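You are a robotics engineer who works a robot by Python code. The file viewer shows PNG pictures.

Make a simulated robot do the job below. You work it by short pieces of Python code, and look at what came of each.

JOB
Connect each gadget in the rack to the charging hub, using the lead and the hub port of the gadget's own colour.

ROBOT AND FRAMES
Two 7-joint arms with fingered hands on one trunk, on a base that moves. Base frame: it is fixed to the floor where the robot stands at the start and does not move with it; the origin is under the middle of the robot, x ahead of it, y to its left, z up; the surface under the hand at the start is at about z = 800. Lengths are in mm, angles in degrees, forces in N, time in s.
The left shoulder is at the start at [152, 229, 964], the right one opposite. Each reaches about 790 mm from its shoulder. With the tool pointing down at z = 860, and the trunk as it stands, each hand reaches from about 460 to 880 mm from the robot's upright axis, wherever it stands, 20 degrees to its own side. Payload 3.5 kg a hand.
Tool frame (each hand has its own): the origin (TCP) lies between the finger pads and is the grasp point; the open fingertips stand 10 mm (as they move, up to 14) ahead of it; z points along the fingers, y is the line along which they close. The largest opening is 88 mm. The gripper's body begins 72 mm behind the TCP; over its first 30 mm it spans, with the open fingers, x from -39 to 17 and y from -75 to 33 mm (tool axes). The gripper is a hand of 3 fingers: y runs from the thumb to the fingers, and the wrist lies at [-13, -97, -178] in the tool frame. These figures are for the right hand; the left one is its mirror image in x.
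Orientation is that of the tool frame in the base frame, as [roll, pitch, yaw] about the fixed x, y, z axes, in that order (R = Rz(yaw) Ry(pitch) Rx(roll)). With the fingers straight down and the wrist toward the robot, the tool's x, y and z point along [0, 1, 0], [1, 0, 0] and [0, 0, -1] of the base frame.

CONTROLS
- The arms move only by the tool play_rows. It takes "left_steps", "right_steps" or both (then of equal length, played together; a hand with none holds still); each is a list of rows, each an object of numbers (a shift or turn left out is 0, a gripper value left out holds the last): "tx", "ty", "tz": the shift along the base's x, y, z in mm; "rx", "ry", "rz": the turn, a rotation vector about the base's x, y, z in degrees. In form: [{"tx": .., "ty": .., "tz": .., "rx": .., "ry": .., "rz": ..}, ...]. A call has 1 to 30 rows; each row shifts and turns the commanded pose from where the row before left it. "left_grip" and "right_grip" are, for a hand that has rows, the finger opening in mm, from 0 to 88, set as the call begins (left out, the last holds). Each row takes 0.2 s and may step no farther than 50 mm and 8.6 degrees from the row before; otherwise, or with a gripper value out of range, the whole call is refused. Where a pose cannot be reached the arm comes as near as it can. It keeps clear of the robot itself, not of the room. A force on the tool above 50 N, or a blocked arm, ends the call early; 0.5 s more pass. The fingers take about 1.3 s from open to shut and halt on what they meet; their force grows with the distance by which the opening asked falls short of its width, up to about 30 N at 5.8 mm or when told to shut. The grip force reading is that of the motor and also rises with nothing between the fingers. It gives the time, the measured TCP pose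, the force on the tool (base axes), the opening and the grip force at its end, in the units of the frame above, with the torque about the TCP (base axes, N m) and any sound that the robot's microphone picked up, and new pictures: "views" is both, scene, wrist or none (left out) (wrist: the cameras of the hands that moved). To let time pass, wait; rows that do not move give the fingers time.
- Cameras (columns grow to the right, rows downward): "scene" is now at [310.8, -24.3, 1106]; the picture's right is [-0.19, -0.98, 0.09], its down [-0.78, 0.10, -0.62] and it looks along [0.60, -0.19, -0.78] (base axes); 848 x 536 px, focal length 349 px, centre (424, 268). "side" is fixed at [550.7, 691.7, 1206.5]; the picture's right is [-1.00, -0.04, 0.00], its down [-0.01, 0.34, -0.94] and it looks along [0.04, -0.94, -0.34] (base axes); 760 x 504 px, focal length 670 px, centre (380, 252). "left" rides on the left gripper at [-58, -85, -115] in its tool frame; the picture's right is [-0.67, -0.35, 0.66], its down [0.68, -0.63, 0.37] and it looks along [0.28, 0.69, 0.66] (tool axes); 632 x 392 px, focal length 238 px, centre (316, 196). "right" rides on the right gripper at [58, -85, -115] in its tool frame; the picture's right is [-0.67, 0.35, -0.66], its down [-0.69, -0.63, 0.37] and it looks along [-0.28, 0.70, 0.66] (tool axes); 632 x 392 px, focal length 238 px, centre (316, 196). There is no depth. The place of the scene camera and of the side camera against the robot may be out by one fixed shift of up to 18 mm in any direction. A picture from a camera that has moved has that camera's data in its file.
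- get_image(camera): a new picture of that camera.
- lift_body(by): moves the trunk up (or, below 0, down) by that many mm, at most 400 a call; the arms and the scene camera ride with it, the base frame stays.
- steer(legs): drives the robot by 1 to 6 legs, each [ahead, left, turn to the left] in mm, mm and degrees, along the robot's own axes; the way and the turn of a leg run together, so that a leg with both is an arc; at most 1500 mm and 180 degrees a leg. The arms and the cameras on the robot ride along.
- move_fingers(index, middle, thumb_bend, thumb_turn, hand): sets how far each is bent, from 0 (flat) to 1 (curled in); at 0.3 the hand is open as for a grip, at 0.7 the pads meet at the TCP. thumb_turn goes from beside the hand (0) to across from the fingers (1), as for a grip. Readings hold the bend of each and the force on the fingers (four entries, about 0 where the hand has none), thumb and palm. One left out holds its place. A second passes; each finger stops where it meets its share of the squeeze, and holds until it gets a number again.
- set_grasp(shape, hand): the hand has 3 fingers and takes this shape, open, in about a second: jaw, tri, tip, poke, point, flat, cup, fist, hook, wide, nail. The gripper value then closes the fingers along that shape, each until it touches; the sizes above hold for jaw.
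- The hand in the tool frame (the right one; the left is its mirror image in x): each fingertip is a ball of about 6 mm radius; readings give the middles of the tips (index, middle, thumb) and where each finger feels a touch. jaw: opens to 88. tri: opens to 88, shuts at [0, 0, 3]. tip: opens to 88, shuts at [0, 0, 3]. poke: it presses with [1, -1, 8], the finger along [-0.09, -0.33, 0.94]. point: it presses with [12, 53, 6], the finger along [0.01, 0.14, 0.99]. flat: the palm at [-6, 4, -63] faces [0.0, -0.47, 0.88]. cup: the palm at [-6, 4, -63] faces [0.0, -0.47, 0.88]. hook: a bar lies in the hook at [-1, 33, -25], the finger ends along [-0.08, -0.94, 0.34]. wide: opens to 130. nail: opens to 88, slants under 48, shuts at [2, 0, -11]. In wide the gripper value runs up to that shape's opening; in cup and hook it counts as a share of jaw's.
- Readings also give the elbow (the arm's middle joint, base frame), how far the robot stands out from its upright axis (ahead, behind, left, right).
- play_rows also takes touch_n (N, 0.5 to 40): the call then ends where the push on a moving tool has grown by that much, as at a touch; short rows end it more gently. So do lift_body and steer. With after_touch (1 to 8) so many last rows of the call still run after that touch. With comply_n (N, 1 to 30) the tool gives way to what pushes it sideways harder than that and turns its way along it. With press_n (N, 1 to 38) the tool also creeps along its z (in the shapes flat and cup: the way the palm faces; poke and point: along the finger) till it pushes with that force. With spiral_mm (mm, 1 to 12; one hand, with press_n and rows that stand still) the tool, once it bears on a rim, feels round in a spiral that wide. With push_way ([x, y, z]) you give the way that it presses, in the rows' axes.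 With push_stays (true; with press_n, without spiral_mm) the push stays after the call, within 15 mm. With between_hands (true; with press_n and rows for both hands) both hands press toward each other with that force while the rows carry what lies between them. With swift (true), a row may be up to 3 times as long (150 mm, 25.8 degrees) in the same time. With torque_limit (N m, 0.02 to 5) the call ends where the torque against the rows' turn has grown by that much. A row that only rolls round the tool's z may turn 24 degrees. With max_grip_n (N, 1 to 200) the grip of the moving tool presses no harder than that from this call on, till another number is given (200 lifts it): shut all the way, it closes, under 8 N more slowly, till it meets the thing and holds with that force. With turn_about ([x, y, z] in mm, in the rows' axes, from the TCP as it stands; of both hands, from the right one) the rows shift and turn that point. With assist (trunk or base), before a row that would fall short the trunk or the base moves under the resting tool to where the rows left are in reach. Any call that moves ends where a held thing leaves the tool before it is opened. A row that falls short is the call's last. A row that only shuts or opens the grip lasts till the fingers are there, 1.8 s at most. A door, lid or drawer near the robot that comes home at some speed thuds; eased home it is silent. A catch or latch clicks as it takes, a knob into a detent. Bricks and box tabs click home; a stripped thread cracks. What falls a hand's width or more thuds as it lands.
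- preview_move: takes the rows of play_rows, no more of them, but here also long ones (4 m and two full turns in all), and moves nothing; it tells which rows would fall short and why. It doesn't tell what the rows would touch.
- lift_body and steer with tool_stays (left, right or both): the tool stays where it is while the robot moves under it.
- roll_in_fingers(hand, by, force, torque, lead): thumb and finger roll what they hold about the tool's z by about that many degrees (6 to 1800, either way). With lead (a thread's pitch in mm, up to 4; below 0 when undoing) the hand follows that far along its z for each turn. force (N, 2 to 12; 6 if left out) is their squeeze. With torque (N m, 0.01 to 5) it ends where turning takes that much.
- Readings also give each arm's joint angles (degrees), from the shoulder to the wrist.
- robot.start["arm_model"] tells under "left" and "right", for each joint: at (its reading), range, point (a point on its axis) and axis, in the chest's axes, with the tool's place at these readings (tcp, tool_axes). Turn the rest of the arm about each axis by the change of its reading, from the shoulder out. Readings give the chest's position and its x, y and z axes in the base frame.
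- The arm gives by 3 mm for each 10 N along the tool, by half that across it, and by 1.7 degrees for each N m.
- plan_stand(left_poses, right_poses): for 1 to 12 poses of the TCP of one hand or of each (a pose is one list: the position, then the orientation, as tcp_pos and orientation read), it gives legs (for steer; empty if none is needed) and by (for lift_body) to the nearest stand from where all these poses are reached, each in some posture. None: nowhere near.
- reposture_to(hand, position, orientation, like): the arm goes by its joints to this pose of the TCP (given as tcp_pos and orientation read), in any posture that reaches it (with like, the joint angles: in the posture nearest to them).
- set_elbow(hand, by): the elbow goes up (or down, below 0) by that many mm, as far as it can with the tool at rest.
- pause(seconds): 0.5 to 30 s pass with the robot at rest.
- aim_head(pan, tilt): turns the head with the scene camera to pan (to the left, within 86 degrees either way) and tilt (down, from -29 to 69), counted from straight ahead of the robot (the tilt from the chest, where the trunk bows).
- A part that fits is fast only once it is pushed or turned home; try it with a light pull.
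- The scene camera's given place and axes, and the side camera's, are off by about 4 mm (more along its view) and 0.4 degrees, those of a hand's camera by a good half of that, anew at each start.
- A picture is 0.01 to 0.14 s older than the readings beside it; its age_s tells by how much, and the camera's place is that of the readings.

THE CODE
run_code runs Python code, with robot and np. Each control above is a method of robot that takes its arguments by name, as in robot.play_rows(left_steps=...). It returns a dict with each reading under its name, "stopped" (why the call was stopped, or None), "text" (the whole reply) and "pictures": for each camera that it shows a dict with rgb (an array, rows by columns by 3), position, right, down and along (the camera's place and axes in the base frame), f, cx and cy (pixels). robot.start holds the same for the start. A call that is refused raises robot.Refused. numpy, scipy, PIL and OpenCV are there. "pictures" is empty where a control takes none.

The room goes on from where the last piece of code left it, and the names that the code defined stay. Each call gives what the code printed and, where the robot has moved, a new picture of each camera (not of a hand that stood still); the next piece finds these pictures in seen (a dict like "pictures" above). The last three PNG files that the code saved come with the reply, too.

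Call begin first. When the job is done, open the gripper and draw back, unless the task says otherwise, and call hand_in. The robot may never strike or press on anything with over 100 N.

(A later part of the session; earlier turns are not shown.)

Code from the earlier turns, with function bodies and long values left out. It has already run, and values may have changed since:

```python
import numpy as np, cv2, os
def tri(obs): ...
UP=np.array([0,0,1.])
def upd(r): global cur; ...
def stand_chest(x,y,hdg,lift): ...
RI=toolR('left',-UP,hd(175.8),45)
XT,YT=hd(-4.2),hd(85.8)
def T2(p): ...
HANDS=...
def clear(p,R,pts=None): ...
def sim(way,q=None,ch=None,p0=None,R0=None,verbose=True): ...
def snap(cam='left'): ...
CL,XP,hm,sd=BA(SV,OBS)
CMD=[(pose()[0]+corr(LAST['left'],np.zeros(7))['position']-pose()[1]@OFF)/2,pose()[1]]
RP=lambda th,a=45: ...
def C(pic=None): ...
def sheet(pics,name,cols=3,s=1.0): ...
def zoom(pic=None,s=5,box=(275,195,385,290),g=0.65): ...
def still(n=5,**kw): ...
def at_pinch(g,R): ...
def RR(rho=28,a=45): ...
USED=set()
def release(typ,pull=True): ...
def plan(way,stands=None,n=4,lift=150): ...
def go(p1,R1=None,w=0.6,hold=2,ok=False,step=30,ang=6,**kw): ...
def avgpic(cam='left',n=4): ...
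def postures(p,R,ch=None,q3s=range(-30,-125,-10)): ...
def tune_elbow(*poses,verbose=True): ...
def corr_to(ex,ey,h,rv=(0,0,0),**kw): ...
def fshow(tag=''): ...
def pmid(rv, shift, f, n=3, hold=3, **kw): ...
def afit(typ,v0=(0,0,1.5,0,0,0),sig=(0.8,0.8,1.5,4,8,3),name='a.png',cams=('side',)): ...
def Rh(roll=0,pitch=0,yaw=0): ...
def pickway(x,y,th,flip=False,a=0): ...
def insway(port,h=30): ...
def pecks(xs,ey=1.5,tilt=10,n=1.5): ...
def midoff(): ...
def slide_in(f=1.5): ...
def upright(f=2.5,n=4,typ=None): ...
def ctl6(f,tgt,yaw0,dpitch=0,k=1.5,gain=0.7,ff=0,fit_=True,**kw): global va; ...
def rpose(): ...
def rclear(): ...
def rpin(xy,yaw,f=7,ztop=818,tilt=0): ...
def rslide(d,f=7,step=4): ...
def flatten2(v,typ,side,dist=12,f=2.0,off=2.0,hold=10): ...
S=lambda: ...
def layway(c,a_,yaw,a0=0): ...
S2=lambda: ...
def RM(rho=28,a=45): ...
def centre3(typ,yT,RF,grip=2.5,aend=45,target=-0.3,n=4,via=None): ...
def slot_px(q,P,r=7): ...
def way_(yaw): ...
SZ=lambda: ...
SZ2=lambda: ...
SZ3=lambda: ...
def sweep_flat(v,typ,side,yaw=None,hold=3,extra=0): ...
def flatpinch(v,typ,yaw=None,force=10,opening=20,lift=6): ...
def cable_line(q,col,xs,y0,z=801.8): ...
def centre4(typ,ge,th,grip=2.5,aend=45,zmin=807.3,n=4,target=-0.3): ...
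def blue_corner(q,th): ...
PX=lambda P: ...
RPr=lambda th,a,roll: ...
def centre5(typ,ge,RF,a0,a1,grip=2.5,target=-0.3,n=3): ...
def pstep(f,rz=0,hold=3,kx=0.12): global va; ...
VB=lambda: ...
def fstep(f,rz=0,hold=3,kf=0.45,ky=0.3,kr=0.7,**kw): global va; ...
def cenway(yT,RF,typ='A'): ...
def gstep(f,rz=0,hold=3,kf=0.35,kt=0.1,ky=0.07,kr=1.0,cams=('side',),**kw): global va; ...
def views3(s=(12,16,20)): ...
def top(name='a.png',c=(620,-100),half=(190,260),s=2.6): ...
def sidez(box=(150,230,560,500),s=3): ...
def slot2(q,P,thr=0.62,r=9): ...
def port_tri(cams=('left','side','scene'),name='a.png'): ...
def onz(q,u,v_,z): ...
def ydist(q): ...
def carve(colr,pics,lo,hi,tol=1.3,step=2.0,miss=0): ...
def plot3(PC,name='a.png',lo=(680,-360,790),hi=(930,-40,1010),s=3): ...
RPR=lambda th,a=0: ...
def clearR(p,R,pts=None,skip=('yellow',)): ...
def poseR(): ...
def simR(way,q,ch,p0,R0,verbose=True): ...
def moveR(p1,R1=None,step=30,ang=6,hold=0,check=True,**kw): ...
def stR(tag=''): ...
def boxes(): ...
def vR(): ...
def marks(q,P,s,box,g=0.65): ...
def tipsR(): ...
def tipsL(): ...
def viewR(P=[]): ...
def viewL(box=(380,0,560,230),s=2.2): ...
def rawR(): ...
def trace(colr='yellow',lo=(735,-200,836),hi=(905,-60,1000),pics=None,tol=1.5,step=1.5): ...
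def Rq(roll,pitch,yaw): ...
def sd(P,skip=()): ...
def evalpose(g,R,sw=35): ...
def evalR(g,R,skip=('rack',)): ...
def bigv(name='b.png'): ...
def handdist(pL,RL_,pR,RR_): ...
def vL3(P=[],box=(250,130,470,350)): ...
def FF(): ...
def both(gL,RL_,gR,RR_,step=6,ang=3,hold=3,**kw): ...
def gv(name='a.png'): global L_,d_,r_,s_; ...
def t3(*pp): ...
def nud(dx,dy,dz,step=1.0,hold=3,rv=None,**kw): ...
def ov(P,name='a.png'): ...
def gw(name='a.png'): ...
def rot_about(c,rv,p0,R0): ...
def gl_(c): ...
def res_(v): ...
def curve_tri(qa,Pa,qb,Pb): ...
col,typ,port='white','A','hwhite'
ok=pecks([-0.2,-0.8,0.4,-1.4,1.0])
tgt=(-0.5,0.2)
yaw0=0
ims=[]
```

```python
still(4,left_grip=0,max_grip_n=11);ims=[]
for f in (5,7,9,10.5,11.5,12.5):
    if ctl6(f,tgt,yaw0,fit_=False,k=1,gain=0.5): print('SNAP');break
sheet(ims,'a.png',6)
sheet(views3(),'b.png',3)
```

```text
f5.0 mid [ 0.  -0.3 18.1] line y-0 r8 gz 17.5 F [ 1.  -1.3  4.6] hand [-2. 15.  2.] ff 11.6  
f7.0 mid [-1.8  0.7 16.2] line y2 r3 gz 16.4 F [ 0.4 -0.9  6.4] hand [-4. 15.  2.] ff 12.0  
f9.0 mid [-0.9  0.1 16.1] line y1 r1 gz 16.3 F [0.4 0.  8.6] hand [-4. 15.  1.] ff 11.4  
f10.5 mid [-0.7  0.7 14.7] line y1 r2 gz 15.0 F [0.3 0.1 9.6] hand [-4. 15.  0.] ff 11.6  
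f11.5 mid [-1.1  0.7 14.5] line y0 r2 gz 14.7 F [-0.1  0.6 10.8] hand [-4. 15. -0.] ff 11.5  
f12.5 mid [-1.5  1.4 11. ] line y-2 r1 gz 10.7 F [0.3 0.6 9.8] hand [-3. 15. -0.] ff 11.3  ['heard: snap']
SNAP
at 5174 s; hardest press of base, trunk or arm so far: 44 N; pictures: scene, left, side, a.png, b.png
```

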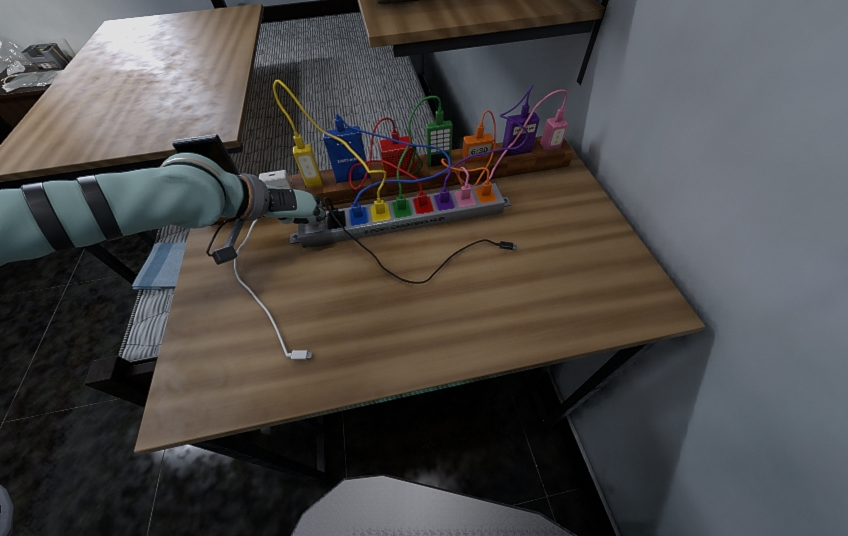

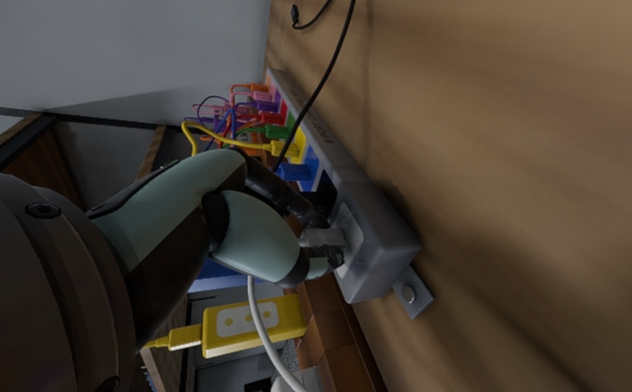

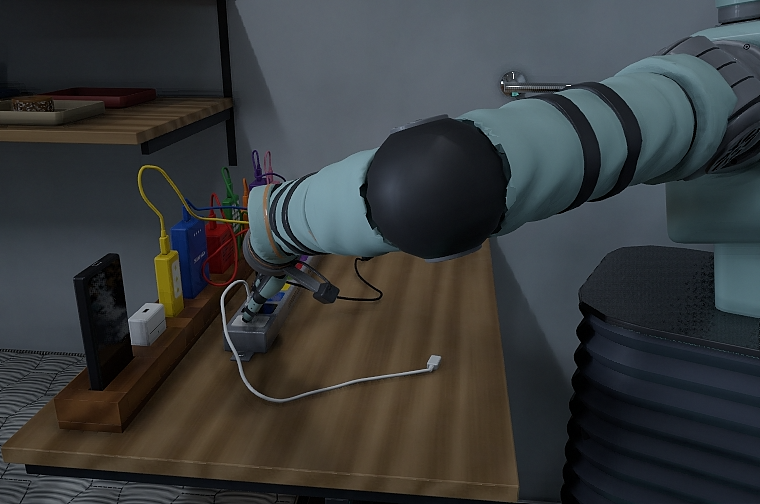

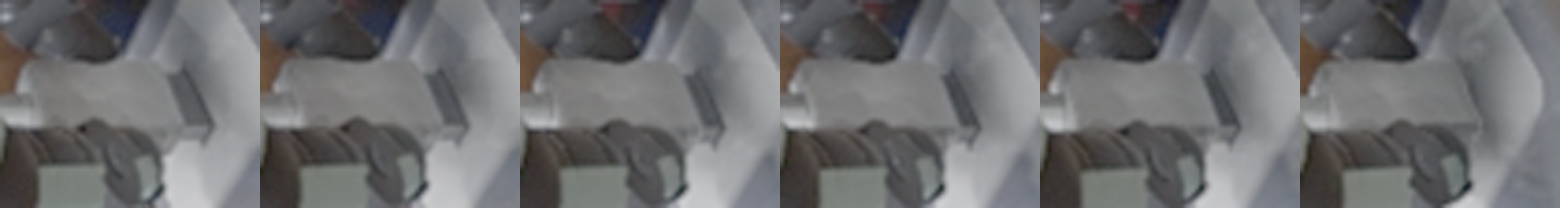

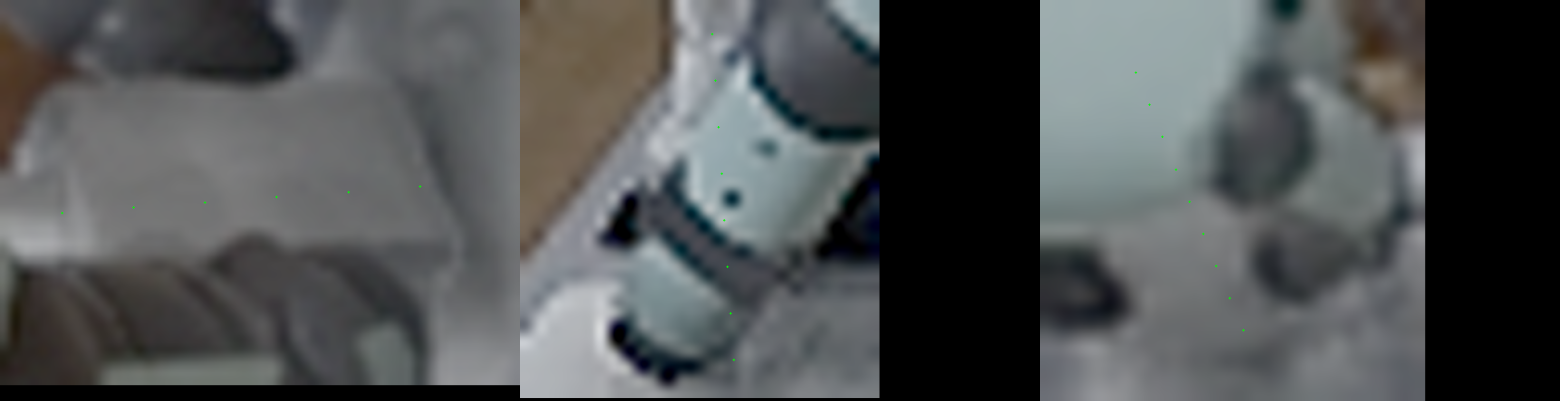

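```python
pmid([0,0,0],[0,0,0],13,n=1,hold=4);fshow('home')
pmid(XT*2,[0,0,0],4,n=1,hold=4);release(typ,pull=False);USED.add(port)
a=zoom(C(snap()),2,(200,60,632,392))
go(CMD[0]+[-45,0,40],step=10)
sheet([a,zoom(C(snap()),2,(200,60,632,392))],'a.png',2)
```

```text
home mid [-1.6  1.9 10.6] line y-2 r1 gz 10.3 F [ 0.1  1.3 12.1] hand [-3. 15. -0.] ff 11.2  
t 5183.6 stop None dev [-0.4  -0.35 -0.83] [-0.02  0.01 -0.  ] F [-0.1, -0.1, -0.6] [-0.12, -0.15, 0.3] w 23.3 gf 0.1 ff [0.0, 0.1, 0.0, 0.1, 0.0, 0.1] q [ 50.  90. -52. 117.  84. -34. -19.]
at 5186 s; hardest press of base, trunk or arm so far: 44 N; pictures: scene, left, side, a.png
```

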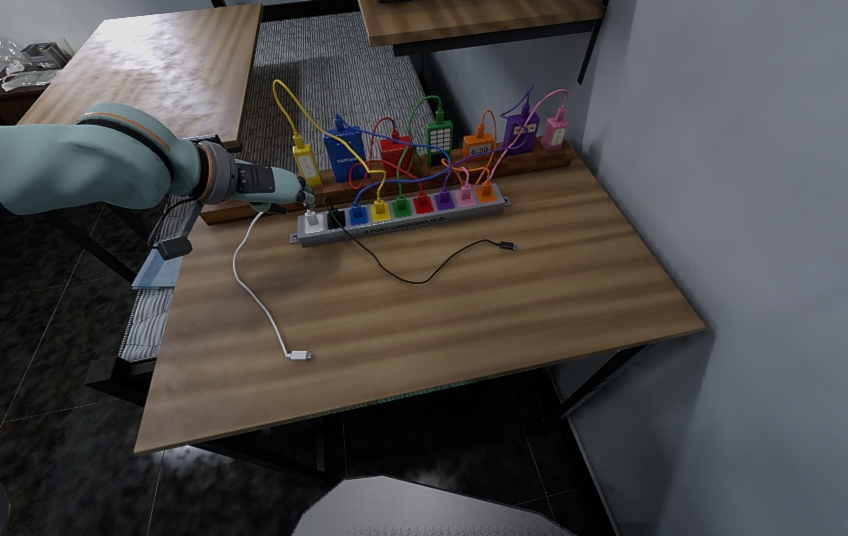

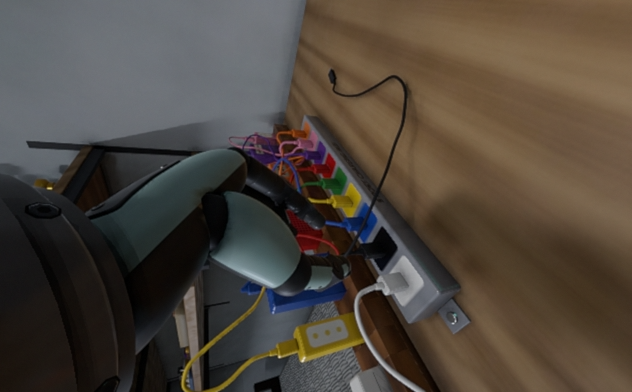

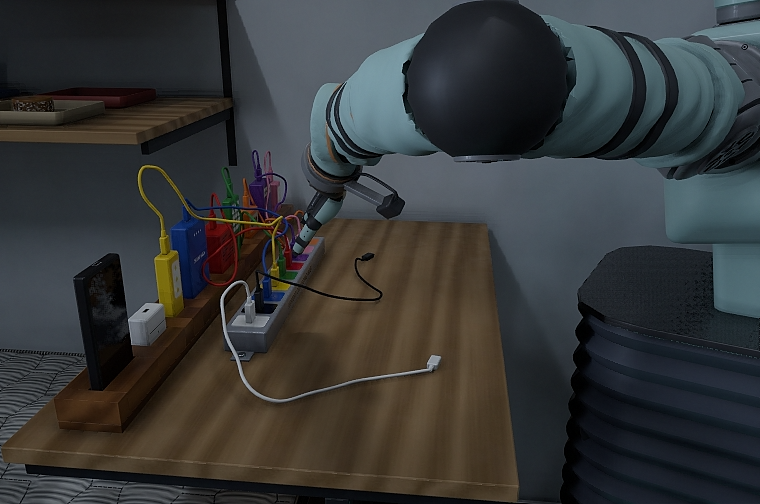

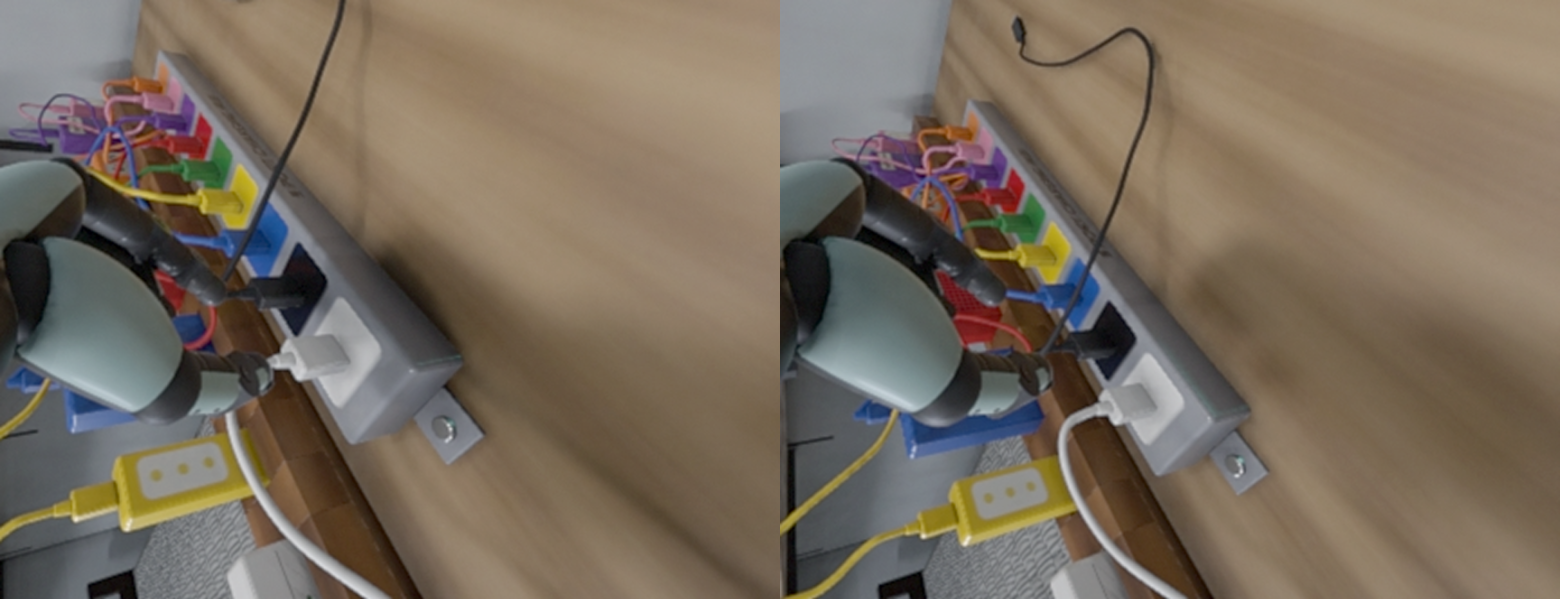

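```python
print(HANDS)
for b in boxes(): print(b[0],np.round(b[1]),np.round(b[2]))
P=XP['gwhite'];print(T2(P),T2(XP['gblack']),T2(XP['gyellow']))
for h,rr in [(40,(0,0,0)),(17,(10,0,0)),(17,(10,-8,0)),(16,(0,8,0)),(14,(0,12,0)),(10,(0,16,0)),(10,(-4,16,0)),(10,(4,16,0))]:
    p_,R_=at_pinch(P+[0,0,h],Rh(*rr));print(h,rr,clear(p_,R_))
plan(insway('gwhite',40),stands=['here'])
for ps in insway('gwhite',40):
    print('--');
    for s,q,z in postures(*ps,q3s=(-30,-50,-70,-90,-110)): print(round(s),np.round(q).astype(int),round(z))
```

```text
[([13, -97, -178], 48), ([13, -70, -140], 42), ([12, -45, -108], 32), ([-58, -85, -115], 26), ([5, -5, -85], 24), ([5, 20, -72], 20), ([0, -35, -70], 22), ([0, -32, -45], 12), ([0, 38, -35], 11), ([8, 22, -30], 10), ([8, 0, -30], 9), ([0, -25, -18], 9), ([0, 28, -12], 9)]
table [ 430 -620  760] [900 228 800]
wall [-2000 -2000     0] [2000 -602 3000]
shelf [ 945 -620 1000] [2000 -180 2000]
hub [ 712 -378  800] [775   6 835]
rack [ 815 -590  800] [895 190 836]
rail [-260 -610 1060] [ 420 -520 1110]
black [842.  89. 800.] [854. 163. 961.]
white [835.  11. 800.] [859.  65. 869.]
yellow [836. -47. 800.] [860. -15. 916.]
blue [ 836. -143.  800.] [860. -73. 936.]
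red [ 824. -232.  800.] [ 872. -168.  896.]
green [ 838. -307.  800.] [ 858. -259.  923.]
orange [ 833. -393.  800.] [ 863. -333.  881.]
purple [ 832. -483.  800.] [ 864. -413.  911.]
pink [ 834. -539.  800.] [ 862. -505.  891.]
[847.45  37.57 868.61] [847.53 126.49 960.87] [847.59 -31.37 915.7 ]
40 (0, 0, 0) (16.2, 'yellow', 'h12')
17 (10, 0, 0) (7.5, 'yellow', 'h8')
17 (10, -8, 0) (10.2, 'yellow', 'h8')
16 (0, 8, 0) (7.6, 'yellow', 'h8')
14 (0, 12, 0) (6.4, 'yellow', 'h8')
10 (0, 16, 0) (5.3, 'yellow', 'h8')
10 (-4, 16, 0) (7.2, 'yellow', 'h8')
10 (4, 16, 0) (3.7, 'yellow', 'h8')
   (55, 'here', array([ 47.,  83., -45.,  91., -92.,  28., 104.]), array([ 51.,  78., -48.,  79., -77.,  40.,  98.]))
--
52 [ 38  77 -30  91  98 -37 -59] 1064
39 [ 50  84 -50  91 104 -26 -63] 1107
27 [ 64  88 -70  92 113 -18 -71] 1138
17 [ 79  89 -90  92 128 -12 -84] 1164
-1 [  94   88 -110   92  165   -7 -119] 1188
--
44 [ 39  73 -30  91  87 -46 -52] 1048
51 [ 51  81 -50  91  89 -34 -51] 1095
38 [ 64  85 -70  92  91 -25 -51] 1129
26 [ 79  86 -90  92  94 -18 -52] 1157
15 [  93   85 -110   92   99  -10  -56] 1183
--
45 [ 47  70 -30  76 113 -64 -55] 1050
42 [ 57  77 -50  77 122 -52 -61] 1092
32 [ 69  80 -70  77 132 -44 -68] 1126
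20 [ 81  82 -90  77 144 -37 -77] 1154
4 [  94   80 -110   77  160  -33  -90] 1181
--
44 [ 42  72 -30  79 114 -50 -54] 1047
39 [ 52  79 -50  79 125 -39 -62] 1089
26 [ 65  82 -70  80 138 -32 -72] 1122
10 [ 78  84 -90  80 154 -27 -85] 1149
-12 [  91   82 -110   80  176  -24 -102] 1175
at 5186 s; hardest press of base, trunk or arm so far: 44 N; pictures: none, as the robot has not moved
```

```python
port='gwhite';col,typ='white','C'
w=[at_pinch([720,-30,950],Rh(0,5,0)),at_pinch(P+XT*-8+[0,3,48],Rh(0,0,0))]
sim(w)
go(*w[0],step=15,left_grip=10);tune_elbow(*insway('gwhite',40));go(*w[1],step=10,touch_n=4)
pp,obs=port_tri()
gw('b.png')
```

```text
[718.08 -29.86 952.3 ] q [ 47. 104. -49. 123.  80. -24. -22.] err 0.0 elb [ 473.  304. 1186.] (112.5, 'hub', 'h12')
   [837.83 -20.85 918.73] q [ 50.  87. -51.  94. 104. -25. -62.] err 0.1 elb [ 519.  271. 1117.] (20.4, 'black', 'h11')
elbow: q3 -40 score 45 dz -15 [ 46 105 -49 124  79 -23 -22] 1194
tri [-2.   2.2  1.7] [array([1.2, 0.7]), array([ 0.5, -0.3]), array([ 0.2, -0.2])]
  on plane [ 1.2 -0.8  0. ]
  on plane [ 0.  -0.4  0. ]
  on plane [-0.3  3.3  0. ]
at 5193 s; hardest press of base, trunk or arm so far: 44 N; pictures: scene, left, side, a.png, b.png
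```

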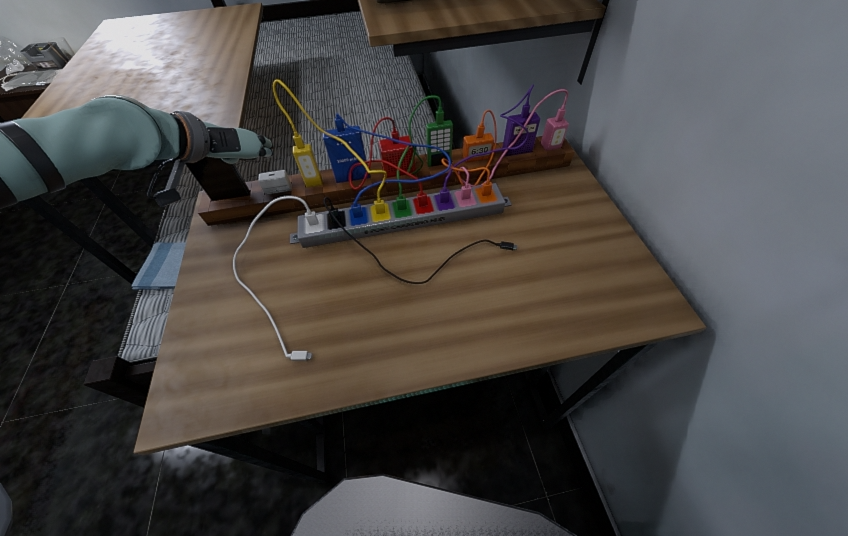

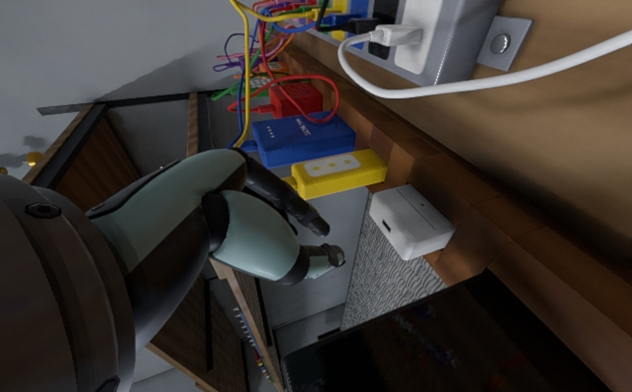

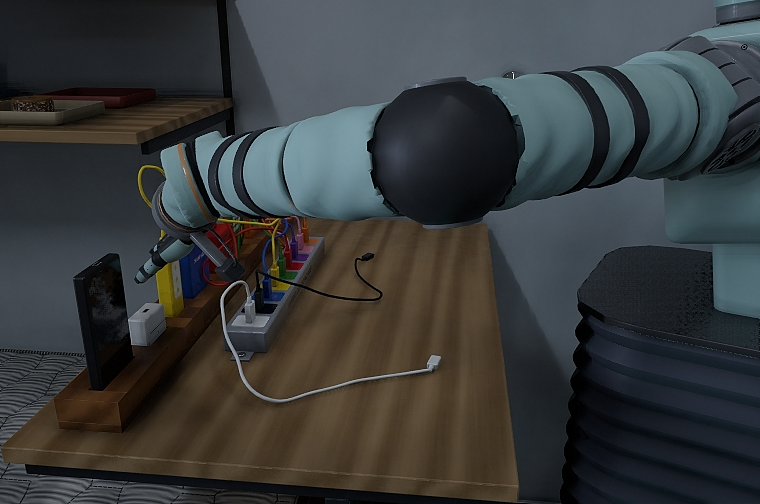

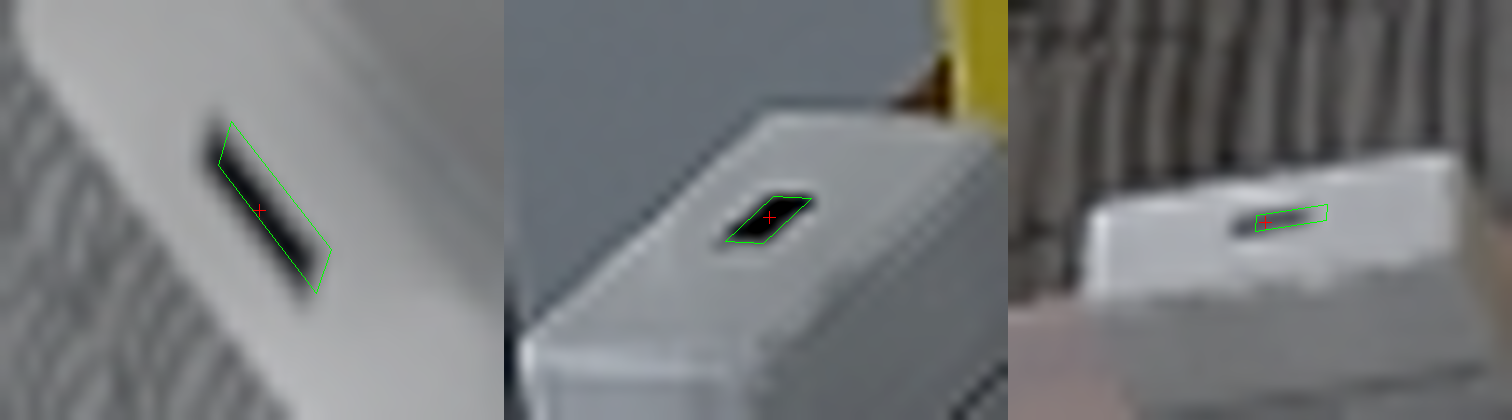

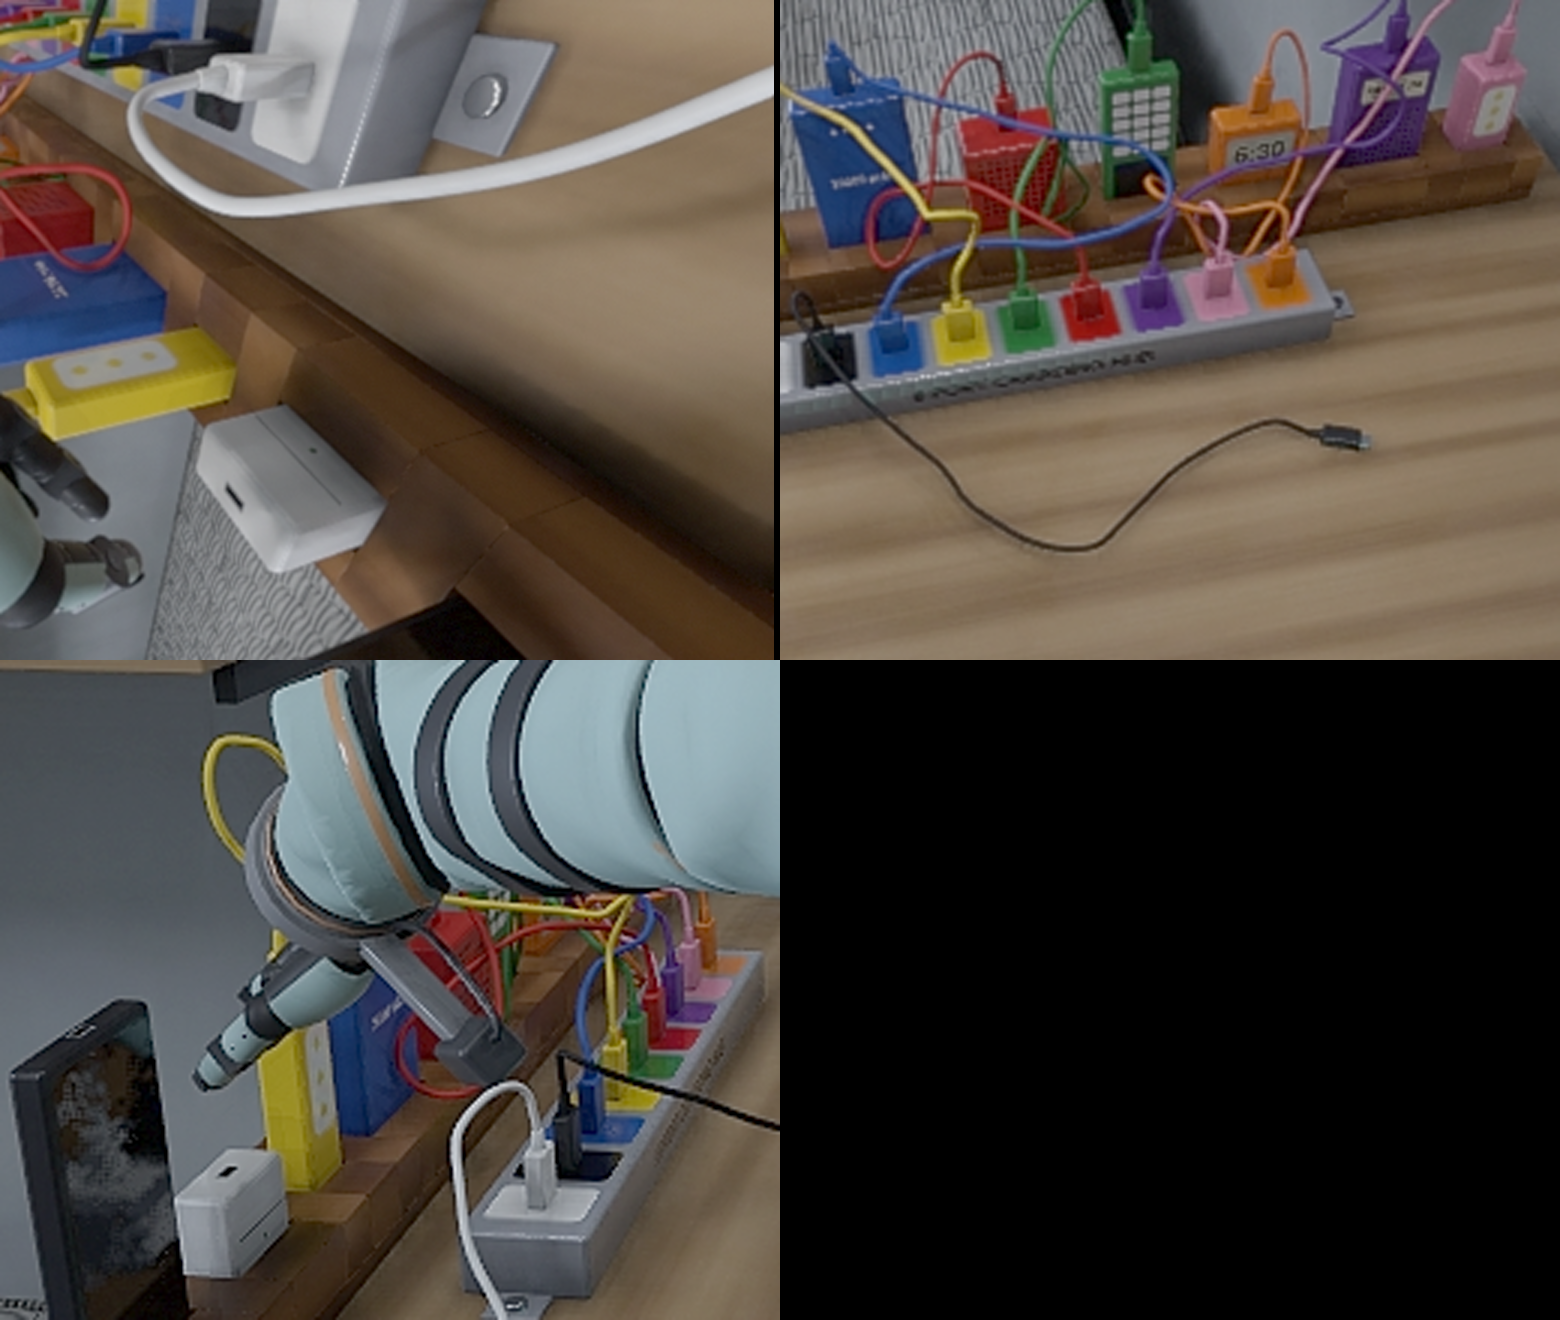

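```python
p2,res=tri(obs[:2]);print(T2(p2-XP[port]).round(2),res)
XP['gwhite']=XP['gwhite']+0.6*(p2-XP['gwhite'])*np.array([1,1,1.]);print(XP['gwhite'])
Pb=XP['gblack']
w=[at_pinch(P+XT*-40+[0,10,110],Rh(0,0,0)),at_pinch(Pb+XT*-30+[0,-30,60],Rh(0,0,0)),at_pinch(Pb+XT*-8+[0,3,42],Rh(0,0,0))]
sim(w)
plan(insway('gblack',40),stands=['here'])
for ps in insway('gblack',40):
    print('--');
    for s,q,z in postures(*ps,q3s=(-10,-30,-50,-70,-90)): print(round(s),np.round(q).astype(int),round(z))
```

```text
[-0.05  0.01  0.48] [array([ 0.4, -0.2]), array([-0.1, -0.2])]
[847.89 -24.59 868.89]
   [805.92 -11.51 980.73] q [ 50.  97. -47. 104. 106. -28. -54.] err 0.0 elb [ 494.  292. 1163.] (25.7, 'black', 'h11')
   [ 822.49   36.44 1023.  ] q [ 47. 103. -42.  98. 131. -34. -74.] err 0.0 elb [ 476.  302. 1186.] (25.7, 'black', 'h11')
   [ 844.43   67.82 1005.  ] q [ 43. 101. -40.  90. 141. -37. -87.] err 0.0 elb [ 480.  302. 1173.] (25.7, 'black', 'h11')
   (48, 'here', array([ 48.,  99., -45.,  88., -58.,  37.,  74.]), array([ 54.,  92., -48.,  76., -61.,  53.,  82.]))
--
42 [ 28  87 -10  87 122 -52 -71] 1106
30 [ 37  96 -30  87 134 -41 -81] 1151
21 [ 52 100 -50  88 143 -36 -88] 1175
15 [ 69 102 -70  89 149 -33 -94] 1190
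10 [ 86 102 -90  89 154 -31 -99] 1202
--
55 [ 30  83 -10  89 109 -59 -64] 1089
46 [ 39  93 -30  89 118 -46 -70] 1139
40 [ 53  98 -50  90 124 -39 -75] 1166
35 [ 69 100 -70  91 129 -35 -80] 1184
31 [ 86 100 -90  91 133 -31 -84] 1199
--
41 [ 43  75 -10  72 123 -86 -54] 1073
31 [ 50  84 -30  72 133 -73 -62] 1116
22 [ 61  90 -50  73 142 -66 -68] 1148
15 [ 74  92 -70  73 149 -60 -74] 1172
8 [ 88  93 -90  73 156 -56 -80] 1192
--
38 [ 36  78 -10  75 126 -71 -54] 1074
26 [ 43  88 -30  75 138 -59 -63] 1119
16 [ 55  93 -50  76 148 -53 -71] 1150
8 [ 69  95 -70  76 156 -49 -77] 1171
0 [ 85  96 -90  77 164 -46 -84] 1189
at 5193 s; hardest press of base, trunk or arm so far: 44 N; pictures: none, as the robot has not moved
```

```python
go(CMD[0]-XT*22+UP*22,step=8,touch_n=4)
for p_,R_ in w: go(p_,R_,step=12)
port='gblack'
pp,obs=port_tri()
p2,res=tri(obs[:2]);print(T2(p2-XP[port]).round(2),res)
L_=C(avgpic('left',3))
sheet([zoom(L_,2.2,(200,60,632,392))],'b.png',1,1)
```

```text
tri [-2.4  1.2  1.5] [array([-0.2, -0.6]), array([0.1, 0.7]), array([-0.3, -0.5])]
  on plane [ 0.3 -0.1  0. ]
  on plane [ 1.  -4.6  0. ]
  on plane [-1.3  1.7  0. ]
[-3.24  2.35  2.54] [array([-0.3,  0.2]), array([0.2, 0.2])]
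at 5200 s; hardest press of base, trunk or arm so far: 44 N; pictures: scene, left, side, a.png, b.png
```

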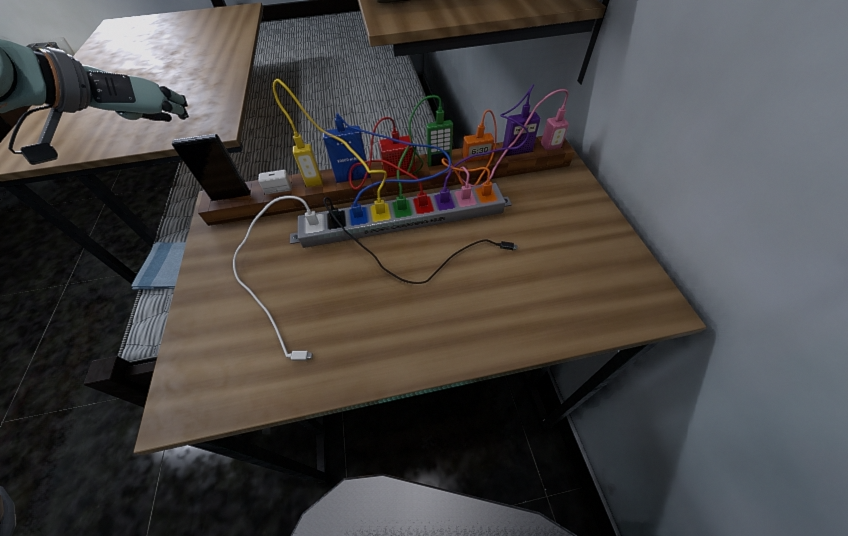

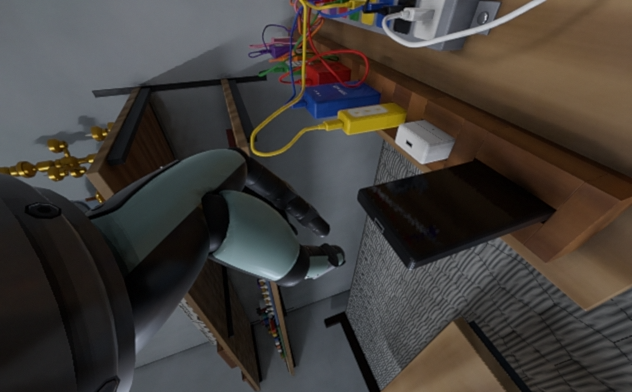

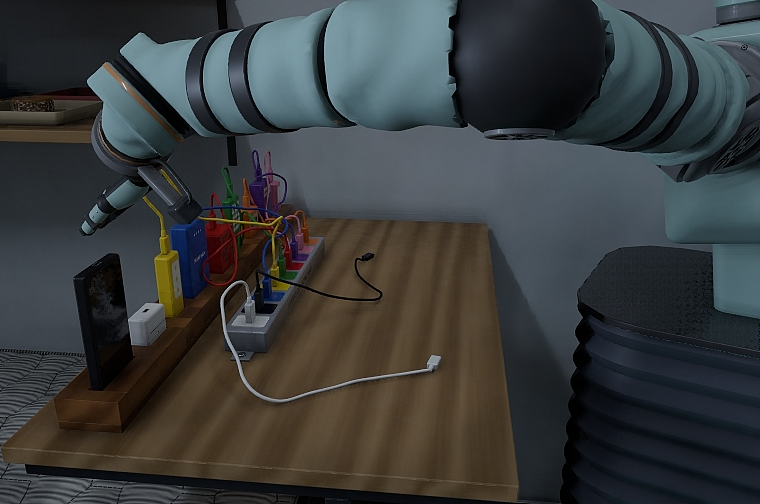

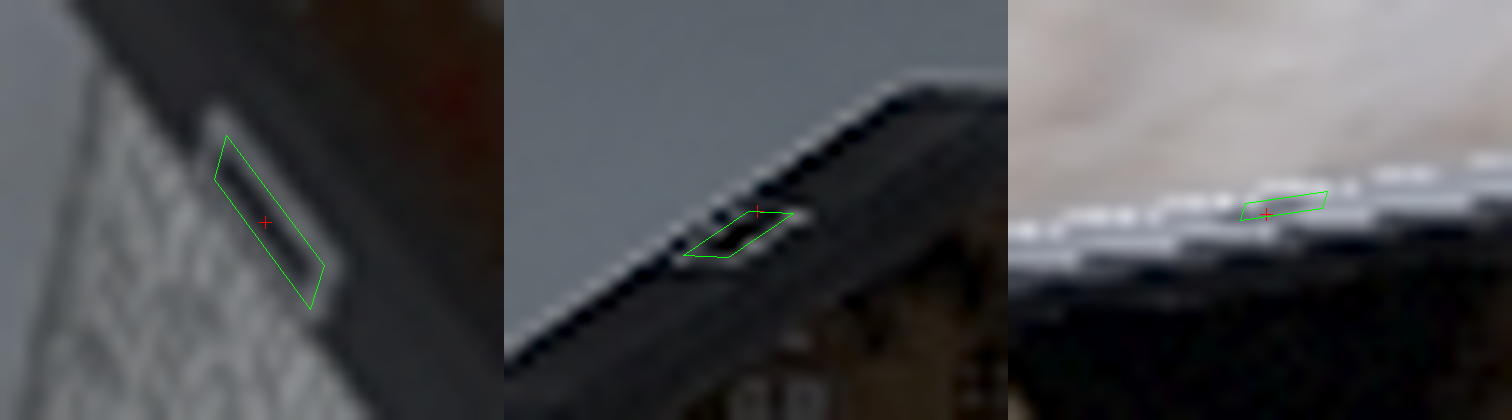

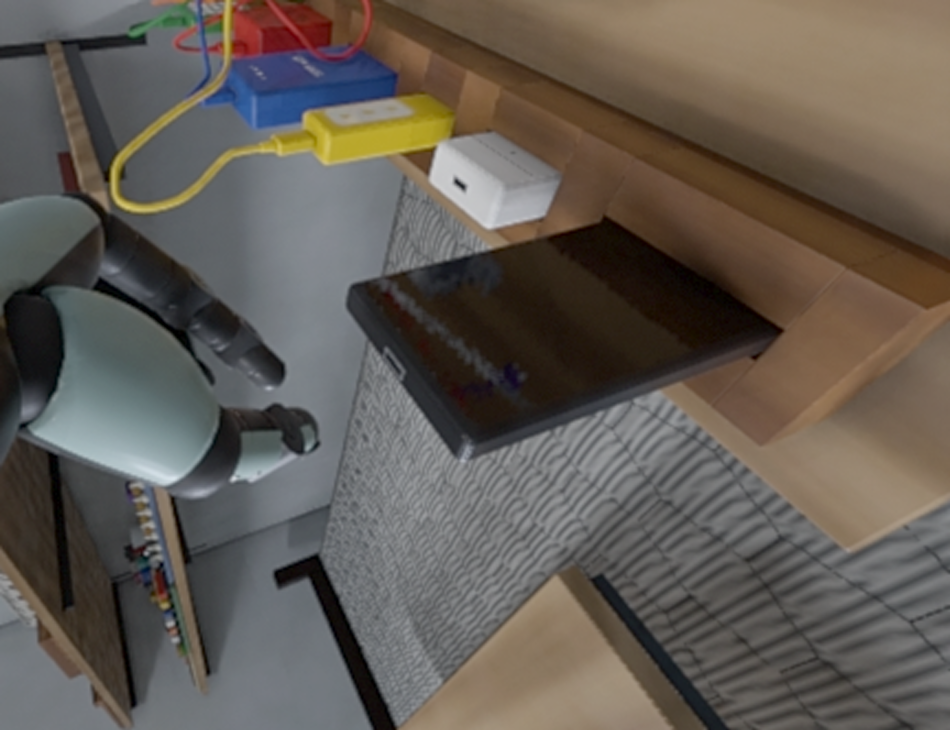

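```python
go(*at_pinch(Pb+XT*-70+[0,-10,70],Rh()),step=15)
port='gwhite'
w=[at_pinch([680,0,990],RP(200,-25)),at_pinch([580,-20,920],RP(235,-5))]+pickway(508,-38,257)
sim(w)
plan(pickway(508,-38,257)+[at_pinch([640,-50,850],RR(14,0)[0])]+cenway(-22,RR),stands=['here']+[(x,y,h) for x in (60,85,110) for y in (-140,-110,-80) for h in (-20,-28)],n=8);
```

```text
[678.81  -0.43 992.72] q [  3. 139. -10. 128.  79. -12.  22.] err 0.3 elb [ 427.  235. 1331.] (108.3, 'black', 'h12')
   [579.85 -20.21 922.99] q [-63. 116.  61. 141.  68. -61.  89.] err 5.8 elb [ 468.  291. 1219.] (108.3, 'black', 'h12')
   [510.92 -25.33 860.5 ] q [-63. 141.  48. 141.  63. -73. 141.] err 45.3 elb [ 532.  183. 1231.] (63.5, 'table', 'h12')
   [510.92 -25.33 810.5 ] q [-63. 144.  34. 141.  40. -65. 153.] err 45.3 elb [ 537.  171. 1227.] (13.5, 'table', 'h12')
at 5202 s; hardest press of base, trunk or arm so far: 44 N; pictures: scene, left, side
```

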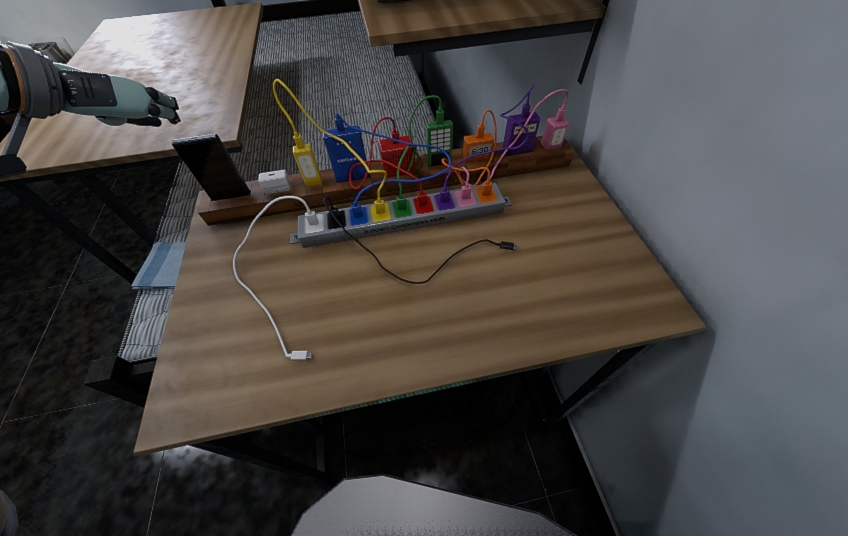

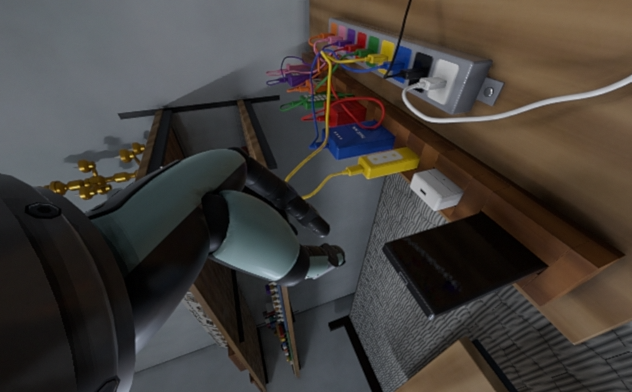

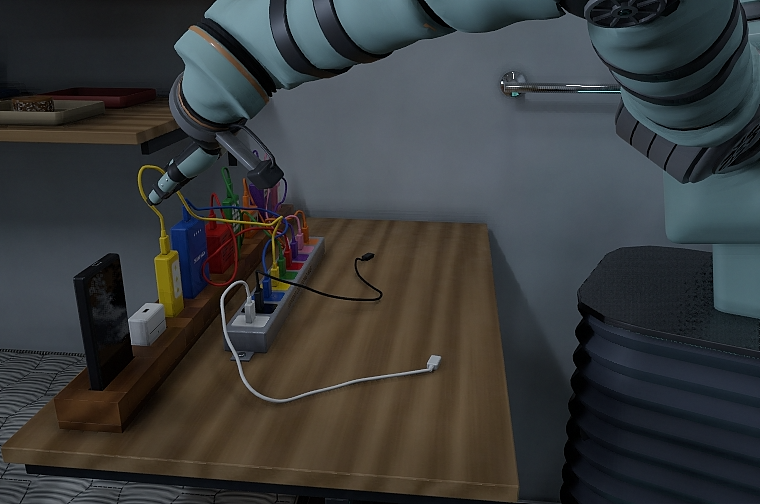

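```python
pw=pickway(508,-38,257)
sts=[(x,y,h) for x in (30,55,80) for y in (-130,-90,-50,0) for h in (0,-10,-20,-30)]
print('pick');plan(pw+[at_pinch([620,-50,840],RR(10,0)[0])],stands=sts,n=8)
print('pick+cen');plan(pw+[at_pinch([640,-50,850],RR(14,0)[0])]+cenway(-22,RR),stands=sts,n=8)
print('ins');plan(insway('gwhite',40),stands=sts,n=12);
```

```text
pick
   (46, (55, 0, 0), array([  80.,   32.,  -75.,  112.,   70., -102.,  117.]), array([ 81.,  23., -75.,  88.,  53., -92., 112.]))
   (45, (30, -50, 0), array([ 79.,  41., -75., 114.,  68., -94., 109.]), array([ 79.,  30., -75.,  89.,  52., -85., 106.]))
   (44, (30, 0, 0), array([ 81.,  32., -75., 108.,  69., -97., 112.]), array([ 82.,  21., -75.,  81.,  53., -86., 107.]))
   (40, (80, 0, 0), array([  79.,   31.,  -75.,  117.,   71., -108.,  122.]), array([ 79.,  23., -75.,  94.,  54., -97., 117.]))
   (39, (30, 0, -10), array([  78.,   45.,  -75.,  118.,   70., -101.,  121.]), array([ 78.,  36., -75.,  94.,  55., -93., 117.]))
   (38, (30, -90, 0), array([ 104.,   49., -105.,  118.,   63.,  -69.,  118.]), array([  99.,   37., -103.,   95.,   56.,  -68.,  121.]))
   (37, (55, -50, 0), array([ 106.,   42., -105.,  119.,   66.,  -75.,  127.]), array([ 101.,   32., -104.,   96.,   59.,  -73.,  127.]))
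   (33, (30, -130, 0), array([ 101.,   57., -105.,  122.,   60.,  -66.,  114.]), array([  96.,   44., -102.,   99.,   52.,  -66.,  118.]))
pick+cen
   (34, (55, 0, 0), array([  80.,   32.,  -75.,  112.,   70., -102.,  117.]), array([ 65.,  23., -66.,  64., -23., -15., 134.]))
   (33, (80, 0, 0), array([  79.,   31.,  -75.,  117.,   71., -108.,  122.]), array([ 65.,  27., -70.,  73., -22., -22., 139.]))
   (31, (30, 0, -10), array([  78.,   45.,  -75.,  118.,   70., -101.,  121.]), array([ 61.,  36., -64.,  72., -24., -19., 141.]))
   (30, (30, -50, -10), array([ 76.,  55., -75., 124.,  68., -97., 117.]), array([ 56.,  42., -59.,  76., -25., -14., 137.]))
   (30, (80, -50, 0), array([  77.,   41.,  -75.,  124.,   69., -104.,  119.]), array([ 61.,  34., -66.,  78., -21., -17., 134.]))
   (28, (55, -50, 0), array([ 78.,  42., -75., 119.,  68., -99., 114.]), array([ 61.,  30., -62.,  70., -20., -11., 128.]))
   (26, (30, 0, -20), array([  49.,   45.,  -45.,  127.,   70., -125.,  118.]), array([ 45.,  45., -46.,  84., -12., -22., 123.]))
   (26, (55, 0, -10), array([  77.,   44.,  -75.,  122.,   71., -107.,  126.]), array([ 61.,  39., -68.,  79., -23., -25., 146.]))
ins
   (60, (55, -90, -30), array([ 52.,  76., -45.,  74., -83.,  35.,  86.]), array([ 58.,  70., -48.,  59., -75.,  50.,  84.]))
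   (59, (55, -130, -30), array([ 49.,  80., -45.,  73., -71.,  35.,  76.]), array([ 56.,  74., -49.,  58., -67.,  51.,  77.]))
   (59, (80, -90, -30), array([ 49.,  80., -45.,  83., -87.,  31.,  95.]), array([ 54.,  75., -48.,  69., -75.,  45.,  92.]))
   (58, (55, -50, -30), array([ 55.,  71., -45.,  74., -94.,  36.,  95.]), array([ 60.,  65., -47.,  58., -83.,  49.,  91.]))
   (57, (80, -130, -30), array([ 46.,  85., -45.,  82., -72.,  30.,  83.]), array([ 52.,  79., -49.,  68., -66.,  45.,  83.]))
   (55, (80, -130, -20), array([ 59.,  66., -45.,  72., -89.,  42.,  82.]), array([ 64.,  60., -48.,  55., -82.,  55.,  81.]))
   (54, (80, -90, -20), array([ 61.,  61., -45.,  72., -98.,  42.,  89.]), array([ 66.,  56., -47.,  56., -89.,  54.,  87.]))
   (53, (80, -50, -30), array([ 52.,  75., -45.,  82., -99.,  34., 105.]), array([ 56.,  70., -46.,  69., -85.,  45.,  99.]))
   (52, (80, 0, -30), array([ 57.,  68., -45.,  80.,  88., -38., -49.]), array([ 60.,  63., -46.,  67., 110., -46., -50.]))
   (51, (80, -50, -20), array([ 78.,  63., -75.,  71., -80.,  26.,  97.]), array([ 78.,  56., -73.,  55., -66.,  41.,  89.]))
   (50, (55, 0, -30), array([  59.,   64.,  -45.,   72., -105.,   39.,  102.]), array([ 63.,  59., -45.,  56., -92.,  50.,  97.]))
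   (43, (80, 0, -20), array([ 80.,  56., -75.,  68., -90.,  27., 106.]), array([ 80.,  49., -72.,  51., -72.,  41.,  95.]))
at 5202 s; hardest press of base, trunk or arm so far: 44 N; pictures: none, as the robot has not moved
```

```python
yT=-20
mid=[at_pinch([680,-60,870],RR(16,15)[0]),at_pinch([685,-50,885],RP(225,-12)),at_pinch([715,-35,915],RP(192,-33)),at_pinch([780,-22,930],RI)]
full=pw+[at_pinch([640,-50,850],RR(14,0)[0])]+cenway(yT,RR)+mid+insway('gwhite',40)
sts=[(x,y,h) for x in (40,60,80) for y in (-80,-50,-20,10) for h in (-10,-16,-22)]
out=plan(full,stands=sts,n=12)
for st_ in [o[1] for o in out[:6]]:
    c=stand_chest(*st_,150);sc=[]
    for ps in insway('gwhite',40):
        sc.append(max([round(s) for s,q,z in postures(*ps,ch=c,q3s=(-30,-50,-70,-90))] or [-99]))
    print(st_,sc)
```

```text
(14, (80, 10, -22), array([  45.,   40.,  -45.,  135.,   77., -144.,  133.]), array([ 81.,  53., -77.,  54., 132., -37., -63.]))
(80, 10, -22) [45, 55, 52, 46]
at 5202 s; hardest press of base, trunk or arm so far: 44 N; pictures: none, as the robot has not moved
```

```python
sts=[(x,y,h) for x in (55,70,85,100) for y in (-30,-10,10,30) for h in (-12,-17,-22,-27)]
out=plan(full,stands=sts,n=10)
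for st_ in [o[1] for o in out[:6]]:
    c=stand_chest(*st_,150);sc=[]
    for ps in insway('gwhite',40):
        sc.append(max([round(s) for s,q,z in postures(*ps,ch=c,q3s=(-30,-50,-70,-90))] or [-99]))
    print(st_,sc)
```

```text
(17, (55, 30, -27), array([  47.,   46.,  -45.,  133.,   77., -137.,  133.]), array([ 79.,  54., -73.,  48., 133., -40., -66.]))
   (16, (70, 10, -22), array([  46.,   41.,  -45.,  133.,   76., -140.,  130.]), array([ 81.,  50., -74.,  48., 133., -41., -66.]))
   (14, (70, 30, -27), array([  45.,   44.,  -45.,  135.,   79., -144.,  138.]), array([ 79.,  58., -76.,  56., 130., -36., -61.]))
   (12, (55, 10, -27), array([  45.,   51.,  -45.,  136.,   76., -134.,  132.]), array([ 78.,  57., -73.,  50., 135., -40., -67.]))
   (12, (70, -10, -22), array([  45.,   46.,  -45.,  136.,   75., -136.,  129.]), array([ 80.,  53., -75.,  50., 135., -41., -68.]))
   (12, (85, -10, -17), array([  45.,   37.,  -45.,  134.,   74., -142.,  127.]), array([ 83.,  46., -75.,  48., 134., -41., -67.]))
   (11, (85, -30, -17), array([  44.,   42.,  -45.,  137.,   74., -137.,  125.]), array([ 82.,  49., -75.,  50., 135., -42., -69.]))
   (11, (85, 10, -22), array([  44.,   39.,  -45.,  136.,   78., -146.,  135.]), array([ 81.,  54., -78.,  56., 131., -36., -62.]))
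   (10, (85, 30, -27), array([  44.,   41.,  -45.,  137.,   82., -151.,  143.]), array([ 79.,  61., -78.,  63., 125., -33., -56.]))
   (9, (70, 10, -27), array([  44.,   49.,  -45.,  138.,   78., -139.,  136.]), array([ 78.,  60., -77.,  58., 133., -36., -64.]))
(55, 30, -27) [49, 53, 50, 48]
(70, 10, -22) [46, 55, 51, 47]
(70, 30, -27) [48, 54, 53, 47]
(55, 10, -27) [50, 52, 49, 48]
(70, -10, -22) [47, 54, 50, 47]
(85, -10, -17) [46, 56, 52, 46]
at 5202 s; hardest press of base, trunk or arm so far: 44 N; pictures: none, as the robot has not moved
```

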